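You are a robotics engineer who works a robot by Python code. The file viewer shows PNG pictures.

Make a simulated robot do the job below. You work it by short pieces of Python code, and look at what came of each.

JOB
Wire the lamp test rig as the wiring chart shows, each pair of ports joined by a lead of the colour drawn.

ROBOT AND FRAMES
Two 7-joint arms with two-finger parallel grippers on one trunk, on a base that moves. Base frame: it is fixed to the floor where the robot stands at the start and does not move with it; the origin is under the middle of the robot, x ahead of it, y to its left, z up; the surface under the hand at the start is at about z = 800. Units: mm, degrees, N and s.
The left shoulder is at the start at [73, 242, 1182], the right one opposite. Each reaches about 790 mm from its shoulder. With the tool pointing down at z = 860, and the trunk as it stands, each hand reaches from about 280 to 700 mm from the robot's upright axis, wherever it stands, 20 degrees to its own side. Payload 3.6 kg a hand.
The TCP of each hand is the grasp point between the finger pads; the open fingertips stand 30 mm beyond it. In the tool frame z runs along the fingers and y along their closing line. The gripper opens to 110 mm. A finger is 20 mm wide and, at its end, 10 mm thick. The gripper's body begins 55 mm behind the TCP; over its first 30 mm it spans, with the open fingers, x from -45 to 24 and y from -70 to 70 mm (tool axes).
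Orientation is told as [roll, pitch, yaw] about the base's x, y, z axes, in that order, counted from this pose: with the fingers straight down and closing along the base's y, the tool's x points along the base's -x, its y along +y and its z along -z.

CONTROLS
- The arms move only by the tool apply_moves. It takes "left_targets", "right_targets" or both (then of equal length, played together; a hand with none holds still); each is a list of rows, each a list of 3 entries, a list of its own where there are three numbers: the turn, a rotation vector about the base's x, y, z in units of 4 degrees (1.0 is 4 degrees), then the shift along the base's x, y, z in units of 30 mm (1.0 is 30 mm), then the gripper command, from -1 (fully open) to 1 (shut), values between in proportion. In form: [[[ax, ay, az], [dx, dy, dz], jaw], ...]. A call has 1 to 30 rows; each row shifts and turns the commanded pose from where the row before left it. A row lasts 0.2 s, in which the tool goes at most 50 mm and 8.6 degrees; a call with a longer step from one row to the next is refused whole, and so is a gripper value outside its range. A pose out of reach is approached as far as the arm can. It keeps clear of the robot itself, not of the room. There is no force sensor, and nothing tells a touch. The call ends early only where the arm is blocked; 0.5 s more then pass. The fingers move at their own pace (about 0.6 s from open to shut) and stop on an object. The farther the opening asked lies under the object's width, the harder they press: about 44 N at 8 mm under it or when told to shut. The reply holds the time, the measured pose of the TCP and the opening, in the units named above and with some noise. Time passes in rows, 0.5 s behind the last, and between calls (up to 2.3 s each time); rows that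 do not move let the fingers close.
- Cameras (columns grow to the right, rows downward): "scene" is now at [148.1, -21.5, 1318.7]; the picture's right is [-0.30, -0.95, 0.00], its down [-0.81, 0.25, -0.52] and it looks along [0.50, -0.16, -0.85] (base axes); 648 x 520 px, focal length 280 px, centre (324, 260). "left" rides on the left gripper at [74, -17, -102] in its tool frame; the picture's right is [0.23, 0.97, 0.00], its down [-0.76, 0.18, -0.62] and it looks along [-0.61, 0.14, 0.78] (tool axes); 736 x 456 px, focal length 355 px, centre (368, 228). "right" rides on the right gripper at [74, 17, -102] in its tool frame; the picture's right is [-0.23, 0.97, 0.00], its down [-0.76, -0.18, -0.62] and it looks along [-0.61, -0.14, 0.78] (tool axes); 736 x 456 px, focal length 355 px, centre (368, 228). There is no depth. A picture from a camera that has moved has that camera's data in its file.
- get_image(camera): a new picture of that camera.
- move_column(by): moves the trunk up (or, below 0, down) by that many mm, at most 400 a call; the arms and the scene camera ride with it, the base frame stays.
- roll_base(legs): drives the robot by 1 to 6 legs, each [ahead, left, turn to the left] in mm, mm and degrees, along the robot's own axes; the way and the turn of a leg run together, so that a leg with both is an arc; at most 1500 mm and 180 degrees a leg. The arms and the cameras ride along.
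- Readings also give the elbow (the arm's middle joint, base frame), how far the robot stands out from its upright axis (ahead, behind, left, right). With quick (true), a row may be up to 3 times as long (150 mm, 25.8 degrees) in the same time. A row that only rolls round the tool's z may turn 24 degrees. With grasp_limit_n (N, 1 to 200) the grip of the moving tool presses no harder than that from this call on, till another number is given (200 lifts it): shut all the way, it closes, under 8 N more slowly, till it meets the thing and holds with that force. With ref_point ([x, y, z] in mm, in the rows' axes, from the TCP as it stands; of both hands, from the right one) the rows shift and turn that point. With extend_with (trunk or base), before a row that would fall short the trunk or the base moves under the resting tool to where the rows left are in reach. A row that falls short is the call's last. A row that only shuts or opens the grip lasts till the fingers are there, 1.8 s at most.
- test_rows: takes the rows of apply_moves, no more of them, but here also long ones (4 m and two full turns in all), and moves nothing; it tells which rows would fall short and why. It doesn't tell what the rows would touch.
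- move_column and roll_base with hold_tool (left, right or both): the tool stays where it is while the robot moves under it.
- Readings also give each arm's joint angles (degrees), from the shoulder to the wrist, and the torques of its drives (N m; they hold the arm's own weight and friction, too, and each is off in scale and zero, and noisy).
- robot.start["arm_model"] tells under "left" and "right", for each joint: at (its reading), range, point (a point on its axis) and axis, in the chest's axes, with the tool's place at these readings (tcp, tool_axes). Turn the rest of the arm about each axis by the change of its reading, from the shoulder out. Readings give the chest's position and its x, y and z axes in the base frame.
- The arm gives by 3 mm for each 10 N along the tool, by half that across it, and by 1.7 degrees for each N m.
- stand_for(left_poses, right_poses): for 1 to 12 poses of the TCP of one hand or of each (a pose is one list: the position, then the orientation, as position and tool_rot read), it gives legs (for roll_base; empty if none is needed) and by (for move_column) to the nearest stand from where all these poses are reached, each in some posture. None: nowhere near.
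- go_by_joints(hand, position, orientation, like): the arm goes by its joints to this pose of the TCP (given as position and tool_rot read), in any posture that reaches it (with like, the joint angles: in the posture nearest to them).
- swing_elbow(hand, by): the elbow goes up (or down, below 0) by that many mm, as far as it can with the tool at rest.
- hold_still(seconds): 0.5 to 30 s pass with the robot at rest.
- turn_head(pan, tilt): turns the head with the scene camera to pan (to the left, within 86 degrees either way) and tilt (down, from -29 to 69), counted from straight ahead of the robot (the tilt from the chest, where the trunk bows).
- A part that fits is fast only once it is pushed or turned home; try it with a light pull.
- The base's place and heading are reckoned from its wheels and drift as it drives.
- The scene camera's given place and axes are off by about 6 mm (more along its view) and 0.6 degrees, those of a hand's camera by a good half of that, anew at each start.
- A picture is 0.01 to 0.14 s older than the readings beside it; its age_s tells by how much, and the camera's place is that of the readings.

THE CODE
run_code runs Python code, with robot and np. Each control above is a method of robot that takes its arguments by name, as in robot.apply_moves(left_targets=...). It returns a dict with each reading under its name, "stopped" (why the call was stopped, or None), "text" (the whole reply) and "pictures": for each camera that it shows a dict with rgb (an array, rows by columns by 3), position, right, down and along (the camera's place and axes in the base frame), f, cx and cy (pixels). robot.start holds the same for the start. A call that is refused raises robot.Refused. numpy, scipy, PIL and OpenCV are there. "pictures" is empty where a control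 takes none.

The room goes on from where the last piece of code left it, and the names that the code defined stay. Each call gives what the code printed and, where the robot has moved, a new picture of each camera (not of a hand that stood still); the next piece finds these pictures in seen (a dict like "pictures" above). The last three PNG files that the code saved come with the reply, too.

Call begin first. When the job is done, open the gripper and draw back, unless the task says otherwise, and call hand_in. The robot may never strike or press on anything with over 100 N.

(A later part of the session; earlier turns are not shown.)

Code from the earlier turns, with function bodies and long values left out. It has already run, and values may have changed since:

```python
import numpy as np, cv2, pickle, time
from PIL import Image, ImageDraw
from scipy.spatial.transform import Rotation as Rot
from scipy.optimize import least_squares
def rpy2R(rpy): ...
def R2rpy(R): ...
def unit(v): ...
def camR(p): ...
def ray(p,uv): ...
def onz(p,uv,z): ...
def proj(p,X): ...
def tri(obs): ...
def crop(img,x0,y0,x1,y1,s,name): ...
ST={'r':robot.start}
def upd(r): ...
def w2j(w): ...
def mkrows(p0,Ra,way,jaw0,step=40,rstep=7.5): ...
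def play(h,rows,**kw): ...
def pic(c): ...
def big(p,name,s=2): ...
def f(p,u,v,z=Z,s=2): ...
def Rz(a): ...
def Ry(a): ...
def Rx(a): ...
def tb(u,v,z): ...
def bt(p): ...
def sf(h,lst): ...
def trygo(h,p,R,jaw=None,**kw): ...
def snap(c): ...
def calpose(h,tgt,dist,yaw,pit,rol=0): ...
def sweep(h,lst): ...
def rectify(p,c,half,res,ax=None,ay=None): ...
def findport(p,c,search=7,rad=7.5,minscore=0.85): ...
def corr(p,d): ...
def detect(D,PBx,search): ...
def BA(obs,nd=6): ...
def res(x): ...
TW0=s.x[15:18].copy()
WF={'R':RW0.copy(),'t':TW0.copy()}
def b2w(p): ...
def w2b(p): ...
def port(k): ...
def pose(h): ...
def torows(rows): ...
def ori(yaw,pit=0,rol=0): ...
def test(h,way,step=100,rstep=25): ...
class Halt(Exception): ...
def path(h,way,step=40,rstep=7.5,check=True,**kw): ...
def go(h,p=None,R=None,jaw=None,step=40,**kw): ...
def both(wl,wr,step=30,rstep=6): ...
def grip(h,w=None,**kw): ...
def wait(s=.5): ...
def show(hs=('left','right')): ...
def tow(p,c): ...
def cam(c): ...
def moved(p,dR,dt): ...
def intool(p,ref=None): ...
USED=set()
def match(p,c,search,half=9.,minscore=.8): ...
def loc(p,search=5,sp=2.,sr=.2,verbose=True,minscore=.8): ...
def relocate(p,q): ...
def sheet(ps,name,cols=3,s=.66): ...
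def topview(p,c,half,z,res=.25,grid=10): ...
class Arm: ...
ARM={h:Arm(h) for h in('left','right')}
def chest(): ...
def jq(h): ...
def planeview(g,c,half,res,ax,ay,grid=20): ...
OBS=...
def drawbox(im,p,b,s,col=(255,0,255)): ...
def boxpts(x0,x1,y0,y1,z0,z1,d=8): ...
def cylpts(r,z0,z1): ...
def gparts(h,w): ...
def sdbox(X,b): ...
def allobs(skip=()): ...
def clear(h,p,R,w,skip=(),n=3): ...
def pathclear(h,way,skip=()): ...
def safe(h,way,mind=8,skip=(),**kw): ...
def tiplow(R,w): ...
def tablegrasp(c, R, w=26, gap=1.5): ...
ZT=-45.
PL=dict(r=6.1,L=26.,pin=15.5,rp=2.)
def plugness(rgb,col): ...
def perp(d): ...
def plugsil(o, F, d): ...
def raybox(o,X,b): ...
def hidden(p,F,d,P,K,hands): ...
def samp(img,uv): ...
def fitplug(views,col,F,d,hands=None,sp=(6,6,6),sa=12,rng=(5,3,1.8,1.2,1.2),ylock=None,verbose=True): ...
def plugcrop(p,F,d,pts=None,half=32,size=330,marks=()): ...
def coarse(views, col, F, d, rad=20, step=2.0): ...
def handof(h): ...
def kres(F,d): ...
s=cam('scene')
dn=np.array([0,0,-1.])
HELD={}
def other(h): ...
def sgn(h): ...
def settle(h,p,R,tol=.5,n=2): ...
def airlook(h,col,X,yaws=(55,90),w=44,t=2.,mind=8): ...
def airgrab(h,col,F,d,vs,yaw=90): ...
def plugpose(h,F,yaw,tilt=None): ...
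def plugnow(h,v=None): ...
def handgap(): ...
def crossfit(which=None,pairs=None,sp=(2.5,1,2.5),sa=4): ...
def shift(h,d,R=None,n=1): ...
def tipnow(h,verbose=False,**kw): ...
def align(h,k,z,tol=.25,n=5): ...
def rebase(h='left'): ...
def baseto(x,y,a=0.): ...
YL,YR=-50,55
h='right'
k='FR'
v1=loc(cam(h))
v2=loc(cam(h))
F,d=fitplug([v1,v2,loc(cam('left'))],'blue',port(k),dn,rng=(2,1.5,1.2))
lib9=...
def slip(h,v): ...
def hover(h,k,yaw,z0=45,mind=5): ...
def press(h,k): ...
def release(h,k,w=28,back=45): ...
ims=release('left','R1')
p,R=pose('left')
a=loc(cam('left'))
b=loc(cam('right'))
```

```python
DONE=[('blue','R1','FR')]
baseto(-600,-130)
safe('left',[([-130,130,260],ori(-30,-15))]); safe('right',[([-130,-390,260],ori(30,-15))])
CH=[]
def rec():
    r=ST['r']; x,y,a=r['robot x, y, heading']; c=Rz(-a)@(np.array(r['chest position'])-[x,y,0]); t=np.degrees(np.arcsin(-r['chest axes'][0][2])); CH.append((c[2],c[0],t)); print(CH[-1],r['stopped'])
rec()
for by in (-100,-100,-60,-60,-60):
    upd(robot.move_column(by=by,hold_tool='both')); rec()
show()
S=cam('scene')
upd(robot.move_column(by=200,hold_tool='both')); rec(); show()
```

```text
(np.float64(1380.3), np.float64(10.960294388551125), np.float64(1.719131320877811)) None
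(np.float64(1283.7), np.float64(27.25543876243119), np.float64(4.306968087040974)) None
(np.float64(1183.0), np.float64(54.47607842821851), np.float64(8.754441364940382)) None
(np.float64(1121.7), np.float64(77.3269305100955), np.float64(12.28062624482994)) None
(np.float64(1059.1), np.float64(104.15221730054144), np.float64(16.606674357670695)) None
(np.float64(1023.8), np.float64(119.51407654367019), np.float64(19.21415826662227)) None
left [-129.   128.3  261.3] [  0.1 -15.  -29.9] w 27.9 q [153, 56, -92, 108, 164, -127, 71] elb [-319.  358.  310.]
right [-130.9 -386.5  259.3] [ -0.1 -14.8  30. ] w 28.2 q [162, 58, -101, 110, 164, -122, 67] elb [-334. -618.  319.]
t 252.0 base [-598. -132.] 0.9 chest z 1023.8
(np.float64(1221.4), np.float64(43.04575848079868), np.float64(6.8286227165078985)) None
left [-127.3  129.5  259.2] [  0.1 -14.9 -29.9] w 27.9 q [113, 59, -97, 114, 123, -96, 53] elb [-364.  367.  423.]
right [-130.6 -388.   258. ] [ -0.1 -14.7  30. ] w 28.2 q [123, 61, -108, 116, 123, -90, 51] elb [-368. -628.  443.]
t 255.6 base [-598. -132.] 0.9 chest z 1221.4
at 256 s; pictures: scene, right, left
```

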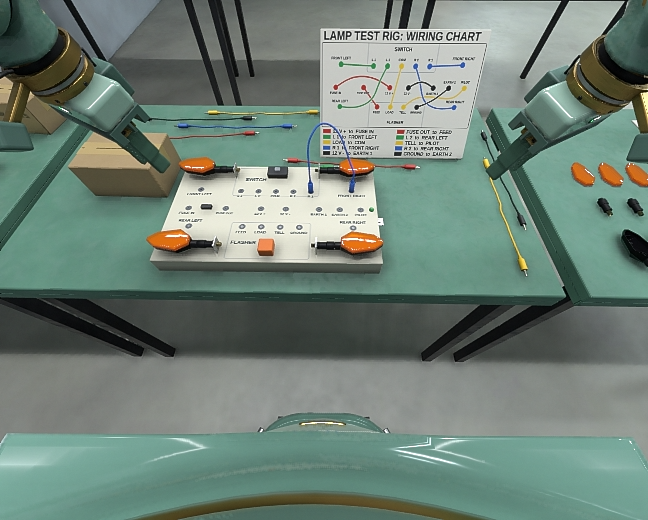

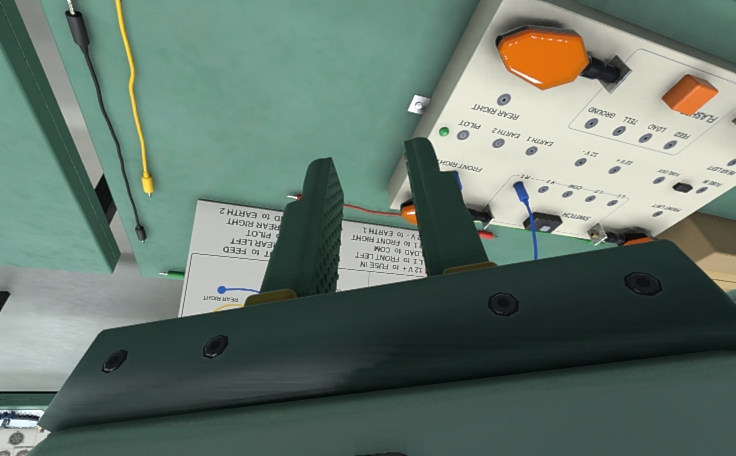

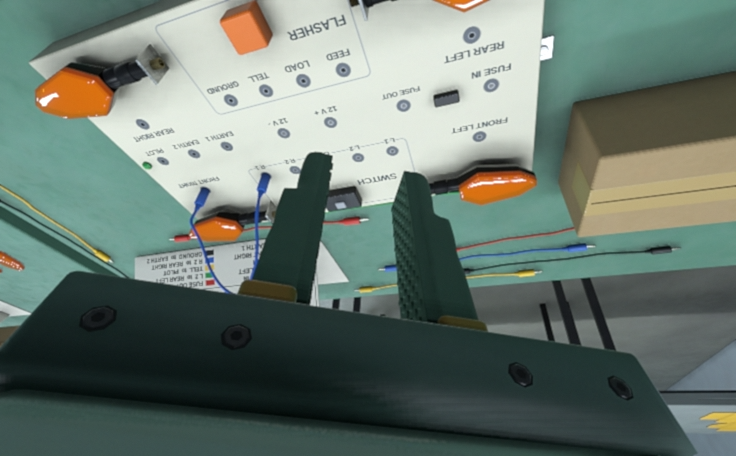

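```python
CHT=np.array(sorted([tuple(map(float,c)) for c in CH]+[(1486,6.6,.45),(1648,4,0)]))
def chestat(bx,by,ba,z):
    x=np.interp(z,CHT[:,0],CHT[:,1]); t=np.interp(z,CHT[:,0],CHT[:,2])
    return np.array([bx,by,z-TW0[2]])+Rz(ba)@[x,0,0],Rz(ba)@Ry(t)
SEEDS=[[90,30,-90,90,130,-110,20],[60,50,-80,60,100,-90,-40],[90,80,-90,30,140,-120,60],[60,30,-80,85,60,-55,25]]
def reach(h,p,R,st,margin=4,seeds=SEEDS):
    c,C=chestat(*st); best=None
    for s in seeds:
        q,e=ARM[h].ik(C.T@(p-c),C.T@R,s,margin)
        if e<1: return q
    return None
for z in (1183,1120,1060):
  for ba in (0,-30,-50,-70):
    out=[]
    for phi in (0,12):
        R=Ry(-phi)@ori(-90,0); c,C=chestat(-380,0,ba,z); sh=c+C@[19,242,0]
        x=150
        while x<600 and reach('left',np.array([x+10,sh[1],-13.]),R,(-380,0,ba,z)) is not None: x+=10
        out.append(x)
    print(z,ba,sh.round(),out)
```

```text
1183 0 [-307.  242.  335.] [270, 310]
1183 -30 [-196.  173.  335.] [380, 420]
1183 -50 [-148.   99.  335.] [430, 470]
1183 -70 [-128.   14.  335.] [450, 490]
1120 0 [-283.  242.  271.] [310, 350]
1120 -30 [-175.  161.  271.] [420, 460]
1120 -50 [-133.   82.  271.] [460, 500]
1120 -70 [-120.   -8.  271.] [470, 150]
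1060 0 [-258.  242.  209.] [340, 380]
1060 -30 [-153.  149.  209.] [450, 480]
1060 -50 [-116.   62.  209.] [480, 150]
1060 -70 [-111.  -32.  209.] [490, 150]
at 256 s; pictures: none, as the robot has not moved
```

```python
upd(robot.move_column(by=260))
safe('left',[([-290,40,450],ori(-30,-15))]); safe('right',[([-290,-300,450],ori(30,-15))])
print(ST['r']['stands out'])
upd(robot.turn_head(pan=-86,tilt=25)); a=cam('scene')
upd(robot.turn_head(pan=86,tilt=25)); b=cam('scene')
upd(robot.turn_head(pan=0,tilt=35)); show()
def floormap(p,x0,x1,y0,y1,res=5,z=None):
    z=-TW0[2] if z is None else z
    gx=np.arange(x1,x0,-res);gy=np.arange(y1,y0,-res); X=np.stack(np.meshgrid(gx,gy,indexing='ij')+[np.full((len(gx),len(gy)),z)],-1) if isinstance(np.meshgrid(gx,gy),list) else np.stack([*np.meshgrid(gx,gy,indexing='ij'),np.full((len(gx),len(gy)),z)],-1)
    uv=proj(p,X).astype(np.float32); uv[((X-p['position'])@p['along'])<10]=-9
    im=cv2.remap(p['rgb'],uv[...,0],uv[...,1],cv2.INTER_LINEAR)
    for v in np.arange(np.ceil(x0/500)*500,x1,500):
        i=int((x1-v)/res); cv2.line(im,(0,i),(im.shape[1],i),(255,255,0)); cv2.putText(im,'%d'%v,(2,i-3),0,.4,(255,255,0))
    for v in np.arange(np.ceil(y0/500)*500,y1,500):
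        i=int((y1-v)/res); cv2.line(im,(i,0),(i,im.shape[0]),(255,255,0)); cv2.putText(im,'%d'%v,(i+2,12),0,.4,(255,255,0))
    return im
big(a,'a.png',1.5)
Image.fromarray(floormap(a,-2000,2500,-5000,0,6)).save('b.png')
```

```text
[350.0, 294.0, 541.0, 548.0]
left [-287.4   40.9  449.4] [  0.1 -15.  -29.9] w 27.9 q [93, 54, -93, 142, 106, -96, 87] elb [-378.  351.  641.]
right [-287.9 -300.4  447.4] [  0.1 -15.3  29.9] w 28.2 q [95, 56, -96, 143, 104, -94, 88] elb [-373. -612.  652.]
t 269.1 base [-598. -132.] 0.9 chest z 1482.1
at 269 s; pictures: scene, right, left, a.png, b.png
```

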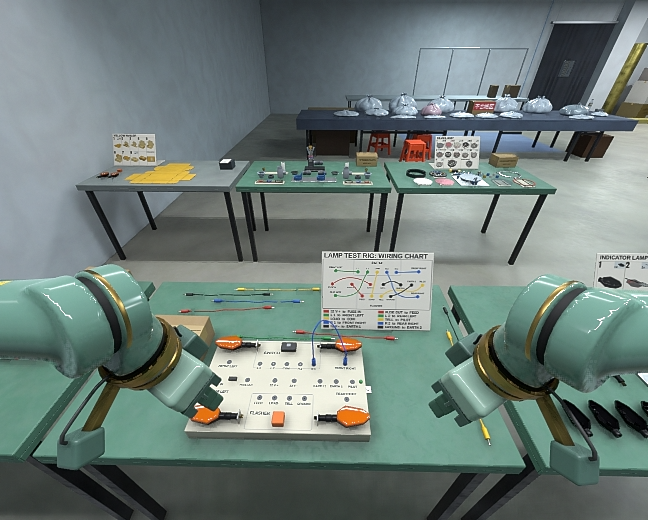

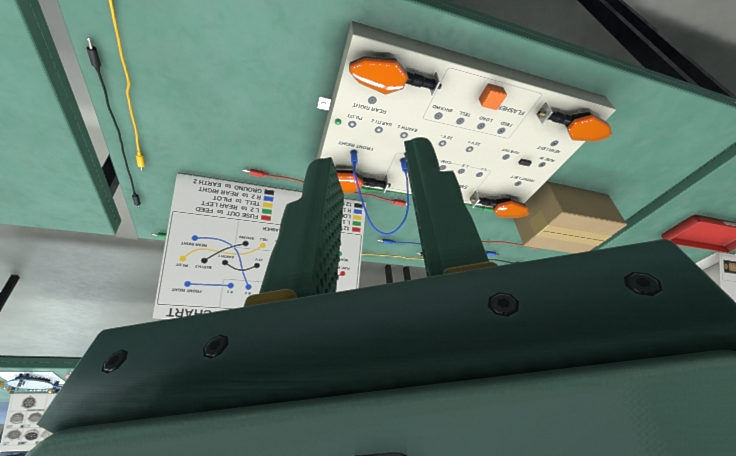

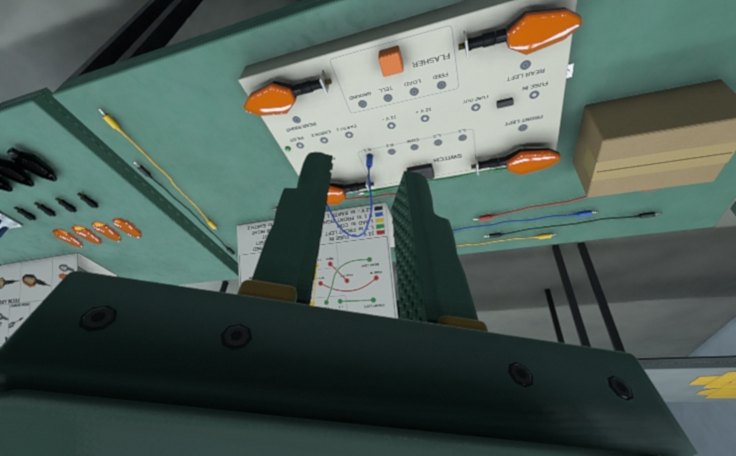

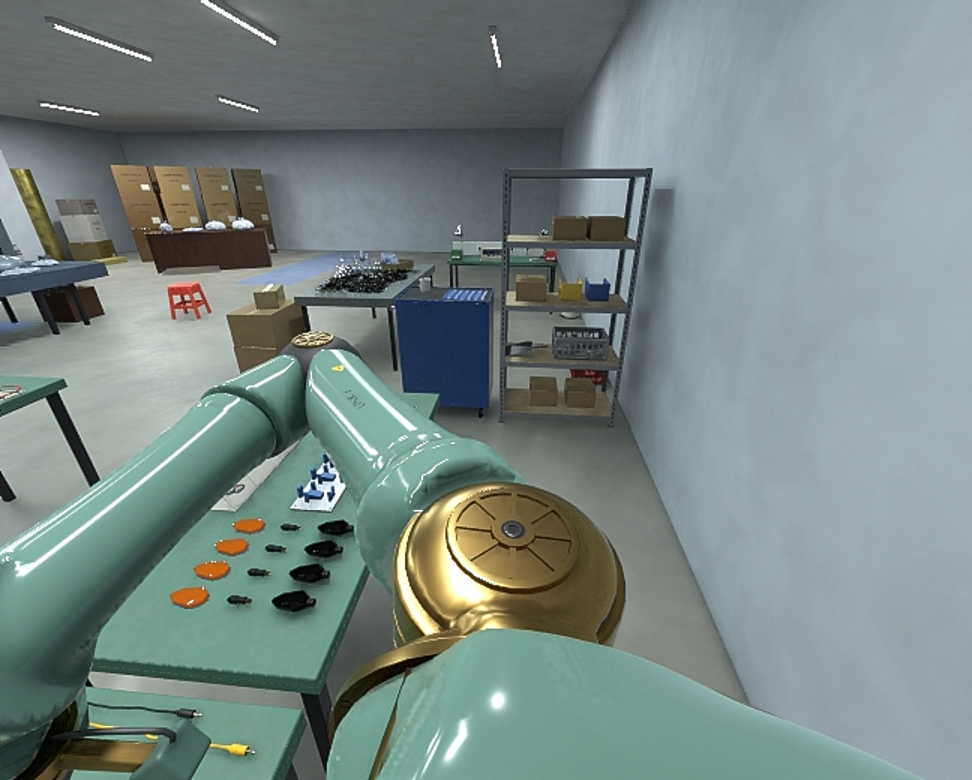

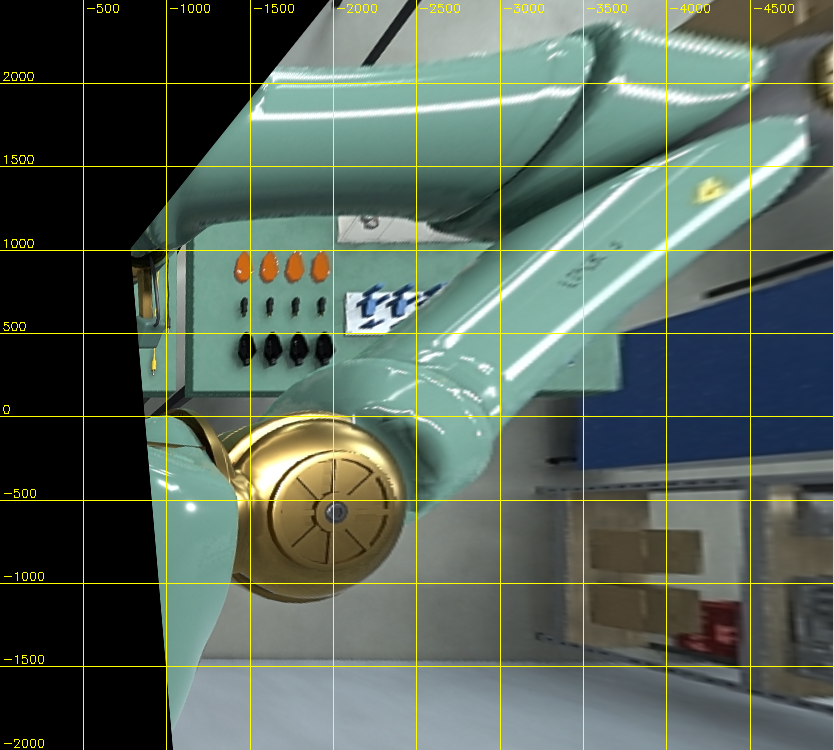

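```python
def drive(x,y,a=None):
    for i in range(3):
        bx,by,ba=ST['r']['robot x, y, heading']; d=Rz(-ba)@(w2b([x,y,0])-[bx,by,0]); L=np.hypot(*d[:2])
        if L<=1450: break
        r=upd(robot.roll_base(legs=[[float(d[0]*1400/L),float(d[1]*1400/L),0.]]))
        if r['stopped']: raise Halt(r['stopped'])
    a0=Rot.from_matrix(WF['R']).as_euler('xyz',degrees=True)[2]
    baseto(x,y,ST['r']['robot x, y, heading'][2]-a0 if a is None else a)
drive(-750,-130,0); drive(-750,-1500,0); drive(-750,-2350,0); show()
upd(robot.turn_head(pan=-35,tilt=35)); a=cam('scene')
upd(robot.turn_head(pan=0,tilt=42)); b=cam('scene')
Image.fromarray(np.hstack([floormap(p,-1000,3000,-4500,-500,6) for p in (a,b)])).save('b.png')
```

```text
left [ -432.6 -2166.2   452.1] [ -0.  -15.  -29.6] w 27.9 q [93, 54, -93, 142, 106, -96, 87] elb [ -521. -1859.   647.]
right [ -431.9 -2505.7   451. ] [  0.  -15.3  29.9] w 28.2 q [95, 56, -96, 143, 104, -94, 88] elb [ -516. -2821.   651.]
t 286.1 base [ -742. -2341.] 0.9 chest z 1483.3
at 289 s; pictures: scene, right, left, b.png
```

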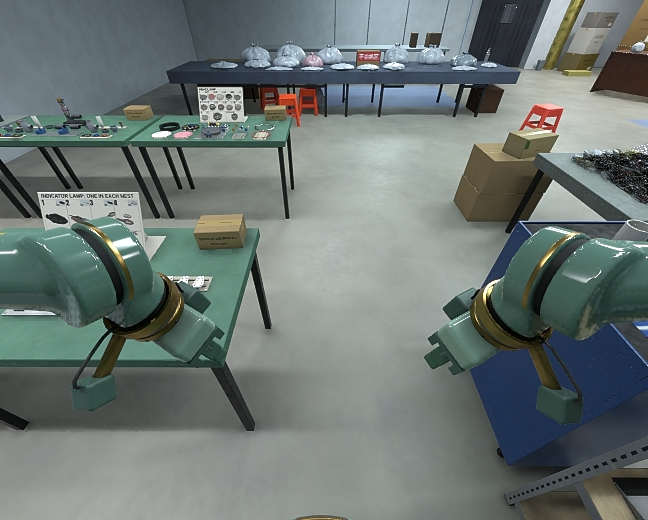

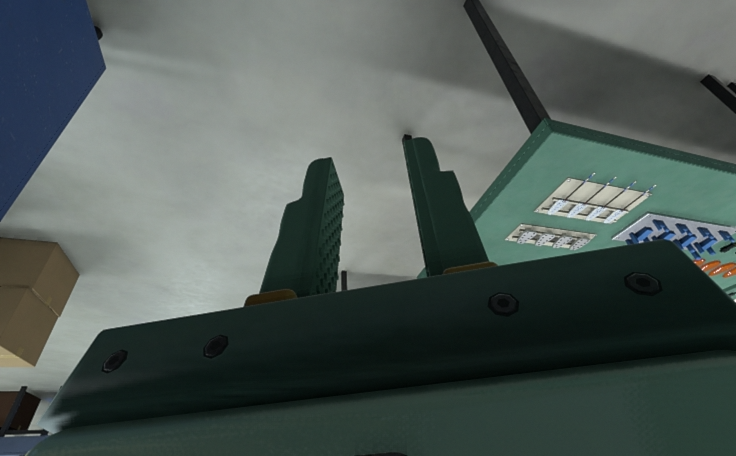

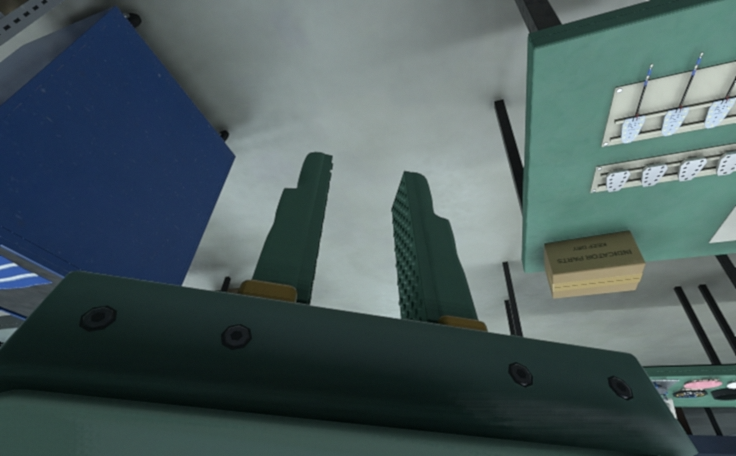

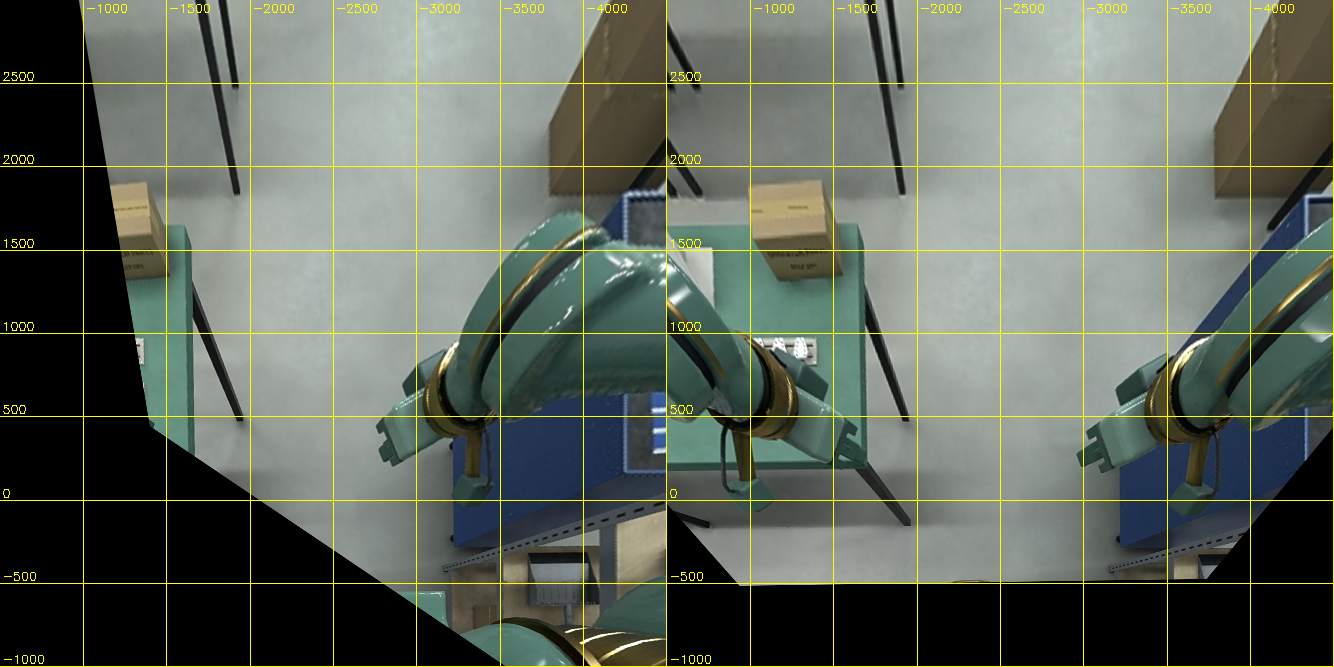

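```python
drive(-750,-2470,0); drive(1150,-2470,0); show('left')
baseto(1150,-2470,90)
upd(robot.turn_head(pan=0,tilt=40)); a=cam('scene')
Image.fromarray(floormap(a,0,2500,-2500,1500,6)).save('b.png'); show('left')
```

```text
left [ 1474.8 -2296.5   452.2] [  0.1 -15.1 -29.8] w 27.9 q [93, 54, -93, 142, 106, -96, 87] elb [ 1386. -1989.   646.]
t 313.2 base [ 1165. -2472.] 0.7 chest z 1481.3
left [  989.5 -2148.1   454.2] [  0.1 -14.9  57.7] w 27.9 q [93, 54, -93, 142, 106, -96, 87] elb [  676. -2225.   645.]
t 318.6 base [ 1149. -2467.] 88.4 chest z 1481.3
at 319 s; pictures: scene, right, left, b.png
```

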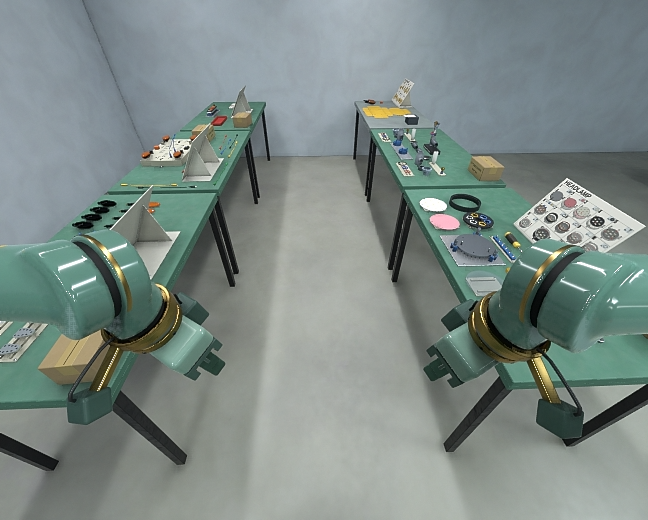

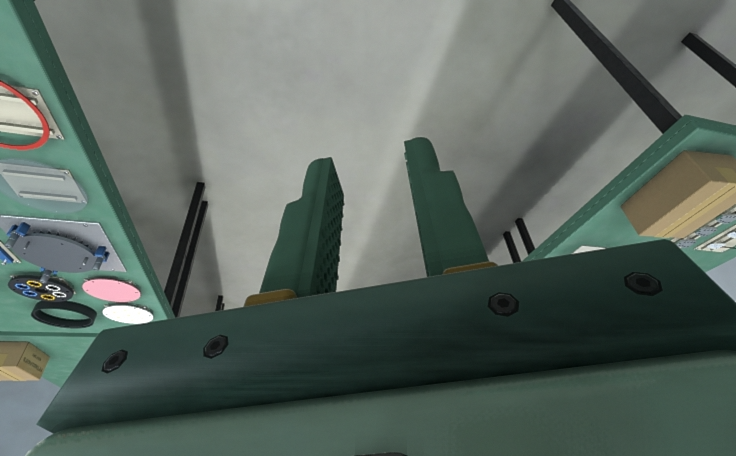

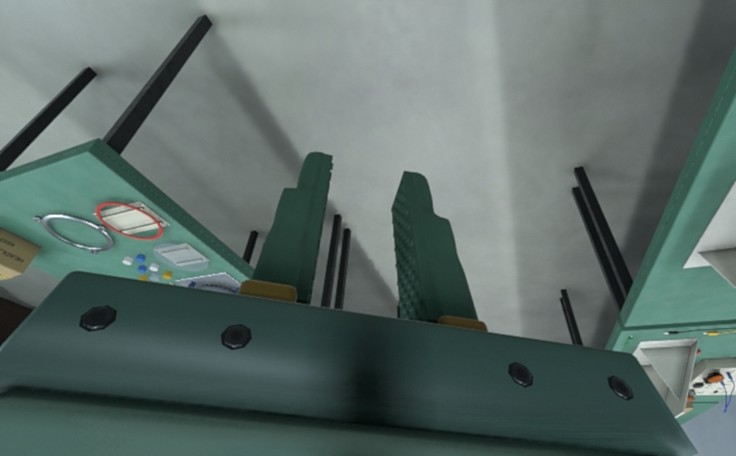

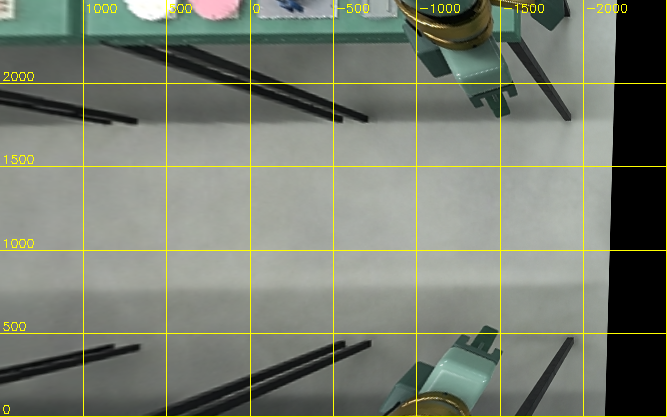

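```python
drive(1100,-1100); drive(1080,120); baseto(1000,120,180)
upd(robot.turn_head(pan=0,tilt=50)); a=cam('scene'); show()
im=a['rgb'].copy()
for k in ('table','rig','box'): drawbox(im,a,OBS[k],1)
Image.fromarray(im).resize((1296,1040),Image.BICUBIC).save('a.png')
```

```text
left [689.8 -51.1 450.9] [  0.1 -14.8 150.3] w 27.9 q [93, 54, -93, 142, 106, -96, 87] elb [ 780. -363.  643.]
right [691.2 289.1 446.8] [   0.2  -15.3 -150.1] w 28.2 q [95, 56, -96, 143, 104, -94, 88] elb [775. 604. 651.]
t 352.5 base [1001.  116.] 181.0 chest z 1481.6
at 353 s; pictures: scene, right, left, a.png
```

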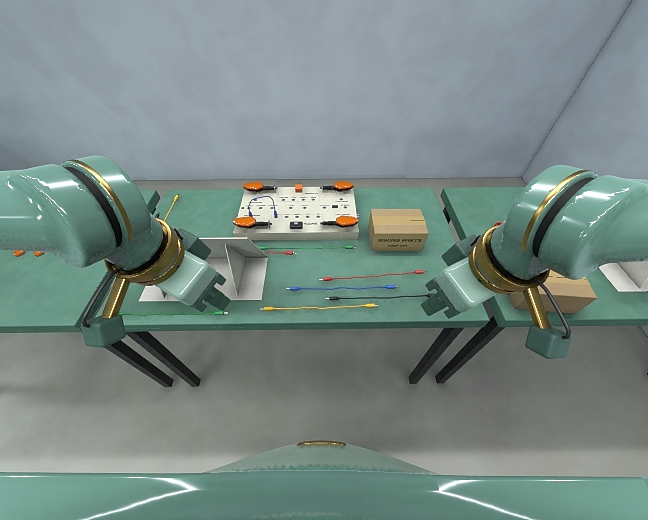

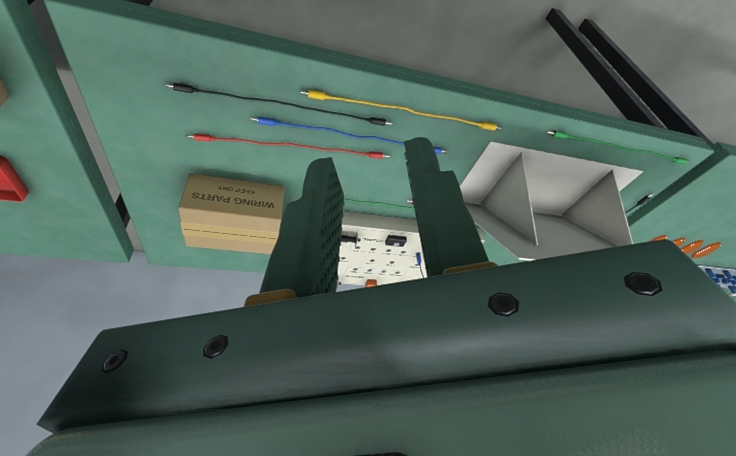

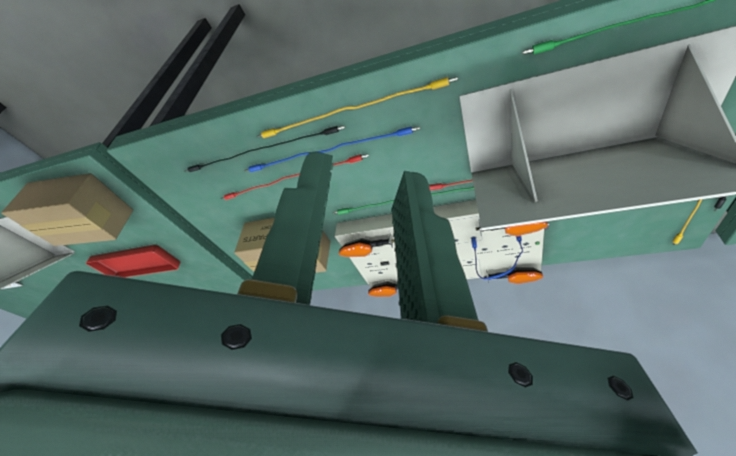

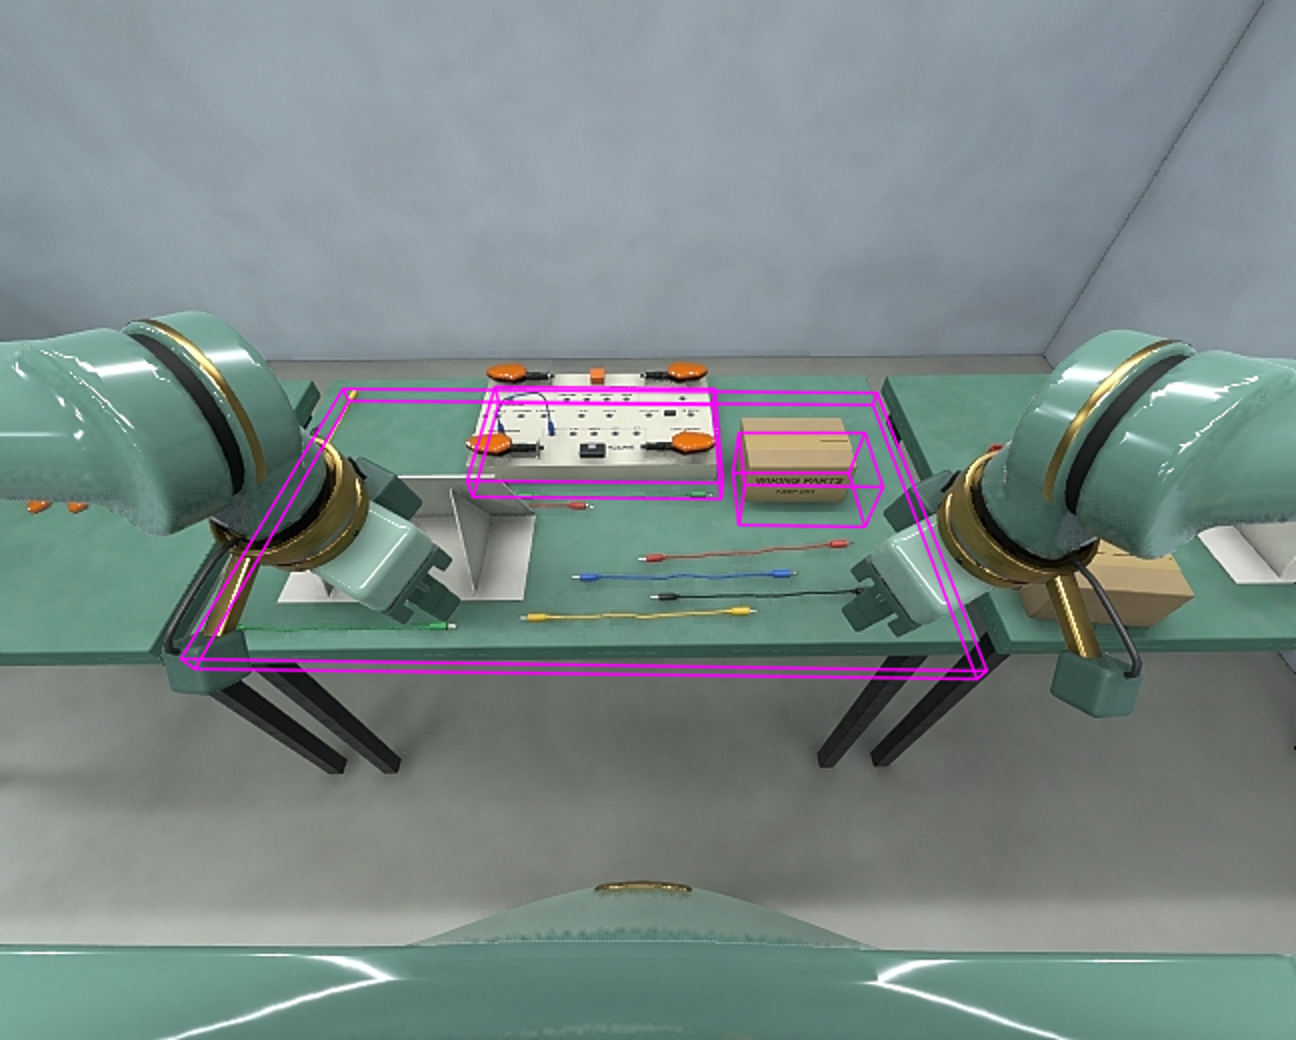

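```python
def manual(p,X,U):
    X=np.array(X,float);U=np.array(U,float); c=X.mean(0)
    mk=lambda x:moved(p,Rz(x[2]),c+[x[0],x[1],0]-Rz(x[2])@c)
    s=least_squares(lambda x:(proj(mk(x),X)-U).ravel(),np.zeros(3)); print('manual',s.x,s.fun.round(1)); relocate(p,mk(s.x))
manual(a,[(150,-250,-45),(150,250,-45),(123,0,20),(-120,0,30),(510,645,-45)],np.array([(472,479),(716,479),(592,449),(597,374),(977,641)])/2-.25)
baseto(800,100,180); upd(robot.move_column(by=-230)); show()
safe('right',[([260,180,230],ori(-160,-5))]); wait()
p=cam('right'); q=loc(p,search=15,sp=15,sr=1.5); relocate(p,q); q=rebase('right'); show()
```

```text
manual [44.73  5.13 -0.89] [ 0.4  1.4  0.   1.3  0.4  0.2  1.1 -0.7 -1.5 -0.7]
left [482.1 -66.2 204.7] [ -1.6 -12.1 149.9] w 27.9 q [96, 54, -95, 144, 106, -95, 89] elb [ 546. -378.  409.]
right [484.7 275.3 194.8] [   2.3  -11.3 -151.3] w 28.2 q [95, 56, -95, 144, 105, -94, 88] elb [550. 588. 400.]
t 358.9 base [805. 103.] 179.8 chest z 1253.9
loc right n 13 med px 0.03 d [-2.85 -0.89  0.05  0.21  0.07 -1.12] sd [0.77 0.6  0.91]
loc right n 13 med px 0.04 d [-0.02 -0.02  0.07  0.21  0.06 -0.  ] sd [0.76 0.59 0.9 ]
left [473.4 -71.7 205.1] [ -1.6 -12.  148.7] w 27.9 q [96, 54, -95, 144, 106, -95, 89] elb [ 532. -385.  409.]
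right [255.8 179.  230.5] [   0.2   -5.  -160.9] w 28.2 q [99, 19, -93, 78, 123, -103, 71] elb [450. 414. 423.]
t 361.3 base [800.  91.] 178.7 chest z 1253.7
at 361 s; pictures: scene, right, left
```

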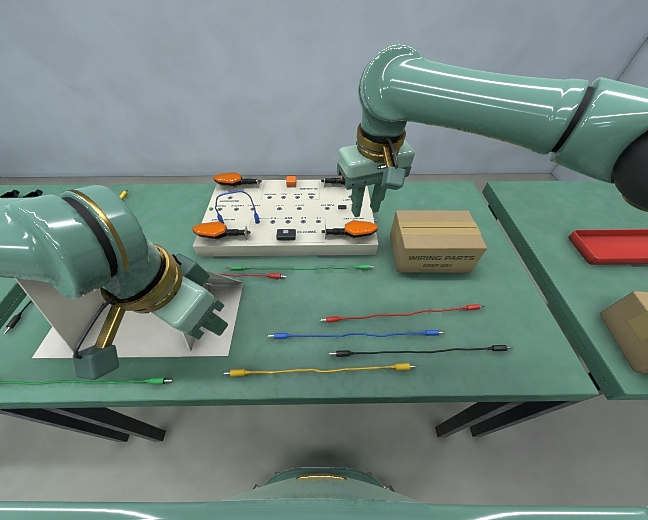

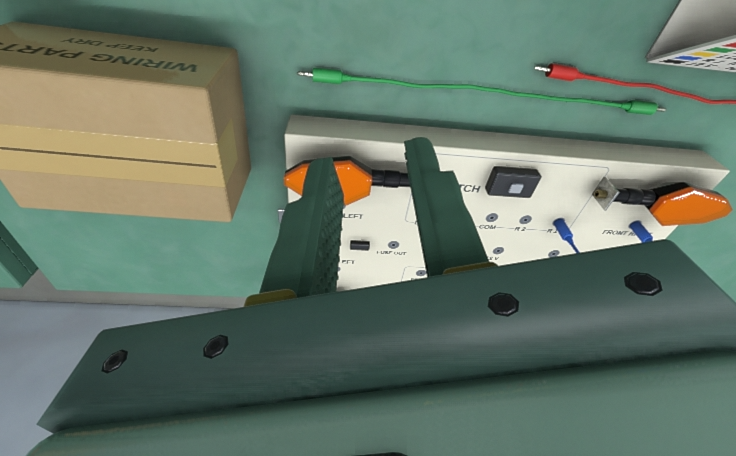

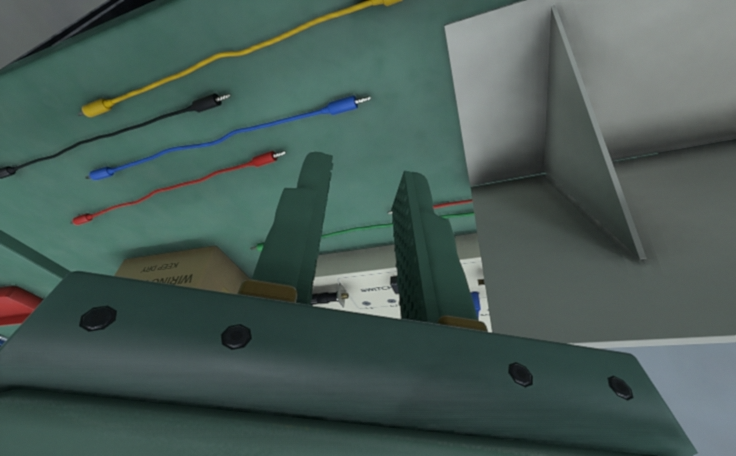

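```python
def column(z,hold=None):
    by=z-ST['r']['chest position'][2]
    if abs(by)<15: return
    if hold is None:
        for h in('left','right'):
            c=pathclear(h,[(pose(h)[0]+[0,0,by],None)])
            if c[0]<25: raise Halt('column clearance %s %s'%(h,c))
    r=upd(robot.move_column(by=float(by),**({'hold_tool':hold} if hold else {})))
    if r['stopped']: raise Halt(r['stopped'])
safe('left',[([560,-230,340],ori(160,-10))])
safe('right',[([500,560,300],ori(-160,-5))])
upd(robot.turn_head(pan=0,tilt=58)); s=cam('scene'); s2=loc(s,search=10,sp=6,sr=.6)
def tmap(p,x0,x1,y0,y1,z=-39,res=1,grid=50):
    gx=np.arange(x1,x0,-res);gy=np.arange(y1,y0,-res); X=np.stack([*np.meshgrid(gx,gy,indexing='ij'),np.full((len(gx),len(gy)),z)],-1)
    uv=proj(p,X).astype(np.float32); uv[((X-p['position'])@p['along'])<10]=-9
    im=cv2.remap(p['rgb'],uv[...,0],uv[...,1],cv2.INTER_CUBIC)
    for v in np.arange(np.ceil(x0/grid)*grid,x1,grid):
        i=int((x1-v)/res); cv2.putText(im,'%d'%v,(2,i+4),0,.4,(255,255,0))
        for w in np.arange(np.ceil(y0/grid)*grid,y1,grid): cv2.circle(im,(int((y1-w)/res),i),1,(255,255,255),-1)
    for v in np.arange(np.ceil(y0/grid)*grid,y1,grid):
        i=int((y1-v)/res); cv2.putText(im,'%d'%v,(i-12,12),0,.4,(255,255,0))
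    return im
Image.fromarray(tmap(s,100,560,-660,660)).save('a.png')
```

```text
Traceback (most recent call last):
  File "code48", line 11, in <module>
    safe('left',[([560,-230,340],ori(160,-10))])
    ~~~~^^^^^^^^^^^^^^^^^^^^^^^^^^^^^^^^^^^^^^^^
Halt: left hand would fall short: row 1, 2, 3 (row 1: joint 4 at its end (1 is at the shoulder); short by 73.0 mm and 4.0 degrees; the last pose is in reach with the trunk moved by -100.0 mm; with extend_with the robot looks for a place from which the rows are in reach)
at 361 s; pictures: scene
```

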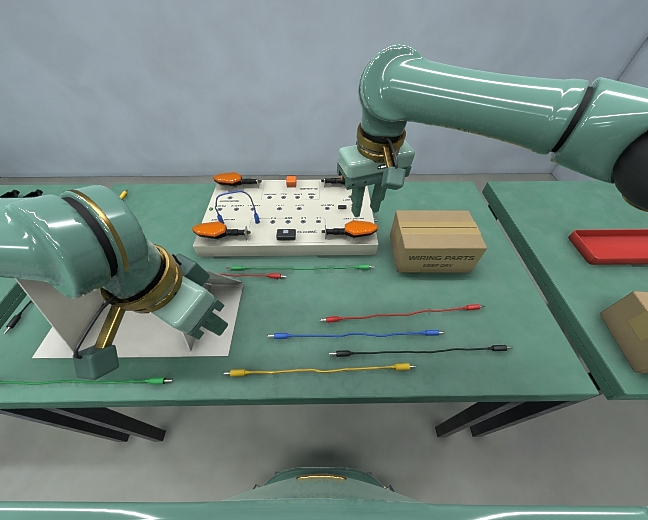

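```python
safe('left',[([475,-70,310],ori(150,-5)),([500,-330,330],ori(160,0))])
s=cam('scene'); s2=loc(s,search=10,sp=6,sr=.6)
def tmap(p,x0,x1,y0,y1,z=-39,res=1,grid=50):
    gx=np.arange(x1,x0,-res);gy=np.arange(y1,y0,-res); X=np.stack([*np.meshgrid(gx,gy,indexing='ij'),np.full((len(gx),len(gy)),z)],-1)
    uv=proj(p,X).astype(np.float32); uv[((X-p['position'])@p['along'])<10]=-9
    im=cv2.remap(p['rgb'],uv[...,0],uv[...,1],cv2.INTER_CUBIC)
    for v in np.arange(np.ceil(x0/grid)*grid,x1,grid):
        i=int((x1-v)/res); cv2.putText(im,'%d'%v,(2,i+4),0,.4,(255,255,0))
        for w in np.arange(np.ceil(y0/grid)*grid,y1,grid): cv2.circle(im,(int((y1-w)/res),i),1,(255,255,255),-1)
    for v in np.arange(np.ceil(y0/grid)*grid,y1,grid):
        i=int((y1-v)/res); cv2.putText(im,'%d'%v,(i-12,12),0,.4,(255,255,0))
    return im
Image.fromarray(tmap(s,50,560,-660,660)).save('a.png'); show()
```

```text
loc: too few 0
left [ 502.6 -329.8  333.3] [ -0.1  -0.1 160.1] w 27.9 q [123, 95, -91, 127, 164, -146, 75] elb [ 734. -461.  409.]
right [254.6 180.5 230.4] [   0.2   -5.  -160.9] w 28.2 q [99, 19, -93, 78, 123, -103, 71] elb [450. 414. 423.]
t 363.9 base [800.  91.] 178.7 chest z 1253.6
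at 364 s; pictures: scene, left, a.png
```

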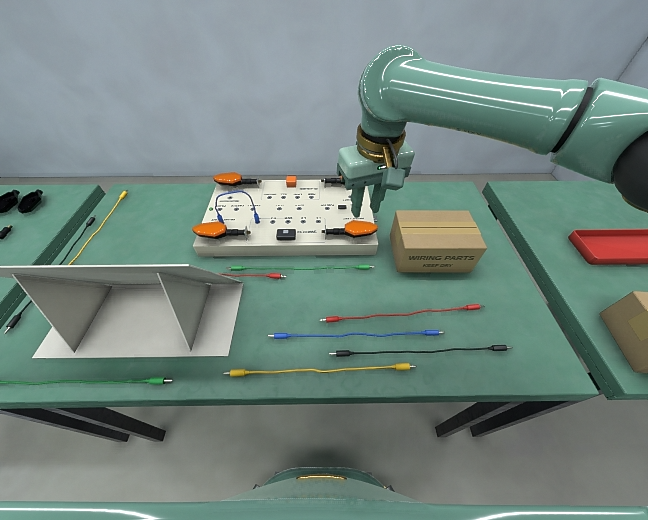

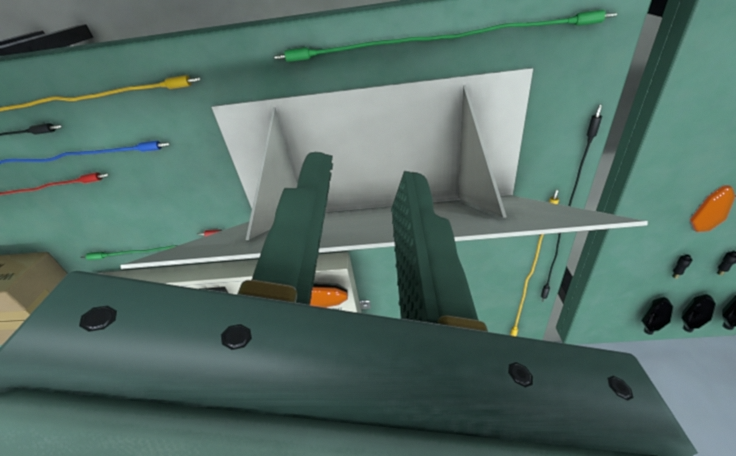

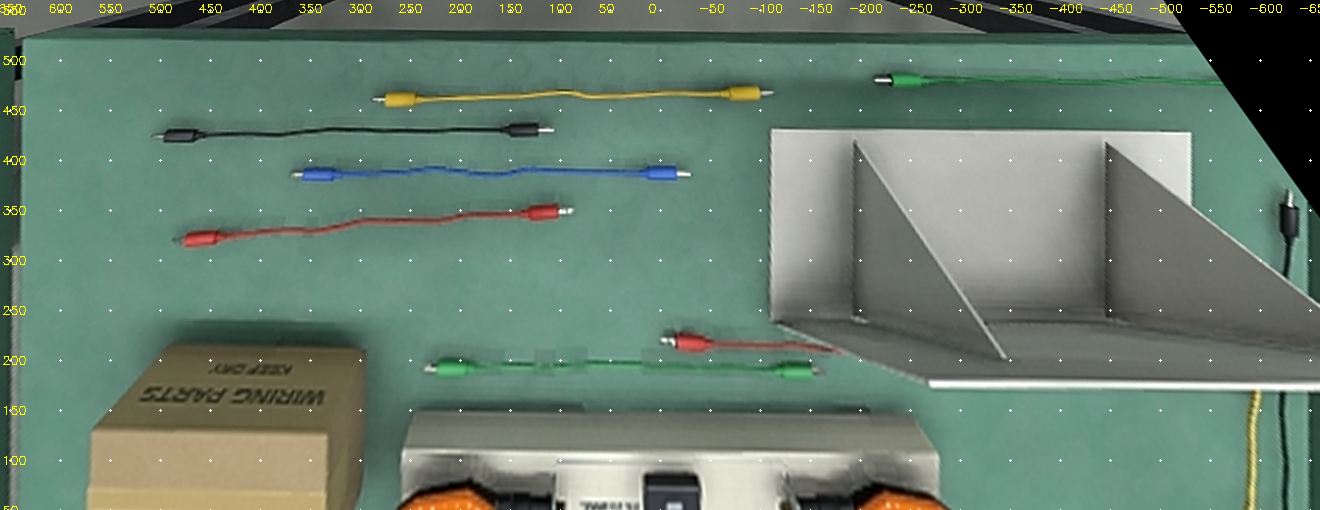

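```python
lib10=r'''
ZP=ZT+6.25
OBS['table']=(-198,521,-640,640,-80,ZT)
def tiplow(R,w): 
    c=np.array([[x,y,30.] for x in(-10,10) for y in(-w/2-10,w/2+10)]); return (c@R.T)[:,2].min()
def tablegrasp(c,R,w=26,gap=1.0):
    z=ZT+gap-tiplow(R,w); k=(c[2]-z)/R[2,2]
    return np.array(c,float)-k*R[:,2]
def pickori(d,pit=0,rol=0): return ori(np.degrees(np.arctan2(-d[1],-d[0])),pit,rol)
def coarseflat(v,col,F,d,rad=16):
    g=np.arange(-rad,rad+.1,1.5); G=np.stack(np.meshgrid(g,g,[0],indexing='ij'),-1).reshape(-1,3); best=(-9,)
    pn=np.clip(plugness(v['rgb'],col),0,1)
    for a in (-16,-8,0,8,16):
        dd=Rz(a)@d; w=np.cross(dd,[0,0,1])
        ins=[-s*dd+k*w for s in(3,8,13,18,23) for k in(-4,0,4)]; outs=[-s*dd+k*w for s in(3,13,23,36) for k in(-9,9)]+[9*dd+k*w for k in(-4,0,4)]
        f=lambda L:samp(pn,proj(v,F+G[:,None]+np.array(L)[None])).mean(1)
        sc=f(ins)-f(outs)-.02*np.linalg.norm(G,axis=1)/rad-.001*abs(a); i=sc.argmax()
        if sc[i]>best[0]: best=(sc[i],F+G[i],dd)
    print('coarse %.2f'%best[0],best[1]-F); return best[1],best[2]
PK={}
def picklook(h,col,c,d,pit=0,rol=0,via=(),up=45,w=34):
    d=unit([d[0],d[1],0]); c=np.array([c[0],c[1],ZP]); R=pickori(d,pit,rol); p=tablegrasp(c,R)
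    safe(h,list(via)+[(p+[0,0,up+50],R,w2j(w)),(p+[0,0,up],R,None,20)]); wait()
    v=cam(h); F,d=coarseflat(v,col,c+14*d,d)
    F,d=fitplug([v],col,F,d,[[handof(h)]],sp=(5,5,.15),sa=5,rng=(3,2,1.5))
    d=unit([d[0],d[1],0]); PK[h]=(col,F,d,pit,rol)
    return plugcrop(v,F,d)
def pickdown(h,s=14,w=26,mind=3):
    col,F,d,pit,rol=PK[h]; R=pickori(d,pit,rol); p=tablegrasp(F-s*d,R,w)
    c=clear(h,p,R,w,skip=('table',)); print(c[:2])
    if c[0][0]<mind: raise Halt('clearance')
    path(h,[(p+[0,0,25],R,w2j(w),20)]); wait(); path(h,[(p+[0,0,4],R,None,10)]); e=p-pose(h)[0]; shift(h,e); 
    print('miss',p-pose(h)[0]); wd=grip(h); print('width',wd)
    if not 9.5<wd<13: raise Halt('bad grip')
    v=cam(h); tp,tR=pose(h); Ft=tR.T@(F-tp); Ft[1]=0
    return plugcrop(intool(v),Ft,tR.T@d)
def column(z,hold=None):
    by=z-ST['r']['chest position'][2]
    if abs(by)<15: return
    if hold is None:
        for h in('left','right'):
            c=pathclear(h,[(pose(h)[0]+[0,0,by],None)])
            if c[0]<25: raise Halt('column clearance %s %s'%(h,c))
    r=upd(robot.move_column(by=float(by),**({'hold_tool':hold} if hold else {})))
    if r['stopped']: raise Halt(r['stopped'])
'''
open('lib10.py','w').write(lib10); exec(lib10)
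safe('left',[([420,-50,330],ori(130,0))])
safe('right',[([380,300,230],ori(-130,0))])
baseto(755,270,180); show()
ims=[picklook('right','red',(322,460),(-.09,1)),picklook('left','red',(349,118),(.04,-1))]
sheet(ims,'a.png',4,1); show()
```

```text
left [377.1 112.5 322.8] [  0.    0.2 131.7] w 27.9 q [112, 40, -88, 119, 147, -117, 70] elb [ 456. -164.  480.]
right [330.8 458.5 229.9] [   0.1   -0.2 -128.8] w 28.2 q [99, 48, -92, 115, 128, -109, 52] elb [466. 715. 420.]
t 369.4 base [753. 264.] 180.5 chest z 1251.7
coarse 1.00 [0.5 0.5 0. ]
plug F [321.73 473.44 -38.74] d [-0.09  1.   -0.03] n [[24, 13, 6, 6, 1]] med 0.13 sd [0.08 0.12 0.15 1.52 0.29]
coarse 1.00 [3.5 0.5 0. ]
plug F [354.59 103.68 -38.74] d [ 0.09 -0.99  0.04] n [[24, 14, 6, 6, 1]] med 0.11 sd [0.07 0.12 0.15 1.51 0.29]
left [348.9 118.   32. ] [-0.1  0.3 92.5] w 33.8 q [63, 35, -84, 105, 93, -102, 14] elb [ 470. -141.  264.]
right [320.2 461.3  29.4] [  0.1  -0.1 -85.1] w 33.9 q [68, 43, -88, 102, 94, -93, -6] elb [477. 693. 291.]
t 375.1 base [753. 263.] 180.4 chest z 1251.8
at 375 s; pictures: scene, right, left, a.png
```

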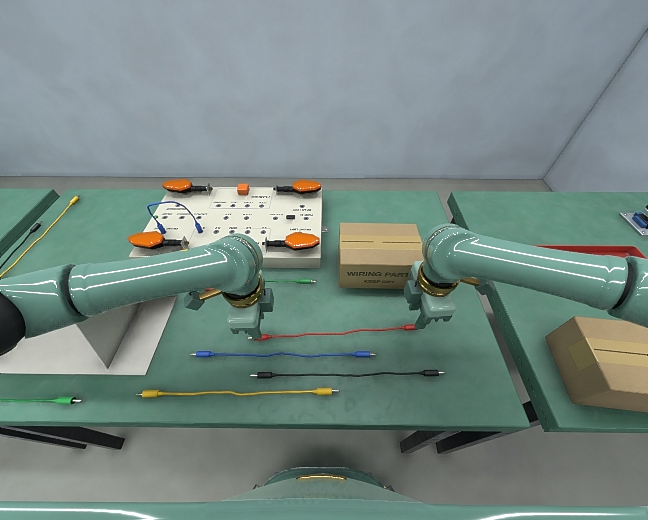

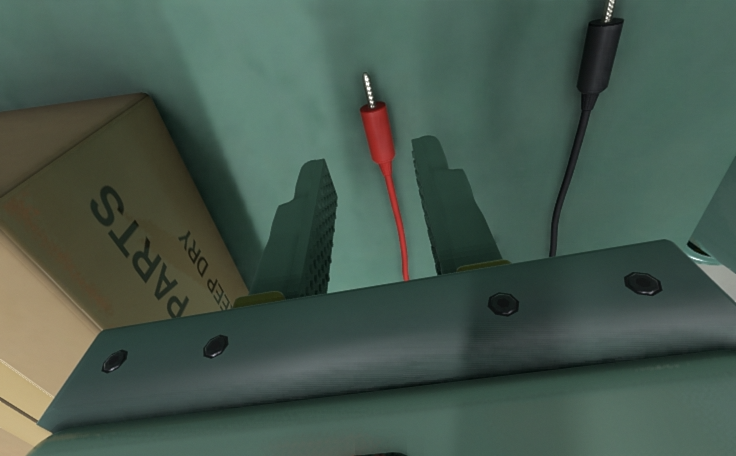

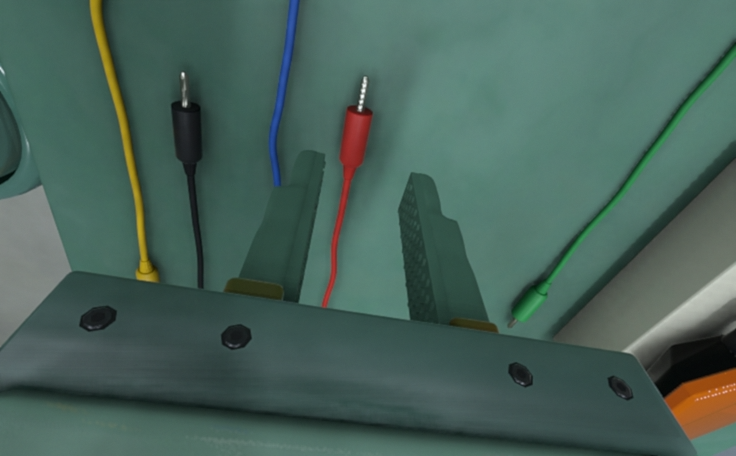

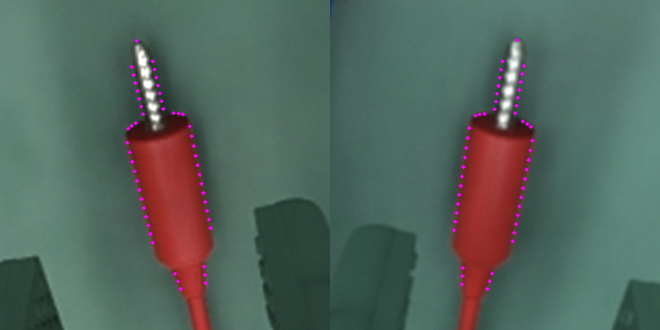

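```python
def twoshift(cl,cr,up=25):
    d=unit([cr[0]-cl[0],cr[1]-cl[1],0]); W={}
    for h,c,dd in(('left',cl,-d),('right',cr,d)):
        p,R=pose(h); R2=pickori(dd); p2=np.array([c[0],c[1],p[2]+.7])
        W[h]=[(p+[0,0,up],R),(p2+[0,0,up],R2),(p2,R2)]
        cc=pathclear(h,W[h],skip=('table',)); print(h,cc)
        if cc[0]<8: raise Halt('clearance')
    for i in range(3): both([W['left'][i]],[W['right'][i]],step=12 if i!=1 else 20)
    for h in('left','right'): grip(h,26)
    both([(pose('left')[0]+[0,0,110],None)],[(pose('right')[0]+[0,0,110],None)],step=25)
ims=[pickdown('right'),pickdown('left')]
twoshift((240,95),(292,428))
sheet(ims,'a.png',4,1); show()
```

```text
[(46.1, 'body', 'box'), (74.7, 'wrist', 'box')]
miss [0.3  0.39 1.39]
width 10.8
[(60.0, '', '')]
miss [-0.67 -1.67  1.23]
width 10.5
left (47.6, 'body', 'stemFL')
right (14.0, 'body', 'box')
left [241.4  96.2  96.4] [-0.2  0.1 81. ] w 25.7 q [73, 30, -78, 85, 105, -108, -12] elb [ 440. -117.  304.]
right [290.3 431.1  97.3] [ -0.3   0.  -99. ] w 25.6 q [77, 39, -87, 100, 106, -102, 13] elb [447. 671. 325.]
t 388.4 base [753. 263.] 180.4 chest z 1251.8
at 388 s; pictures: scene, right, left, a.png
```

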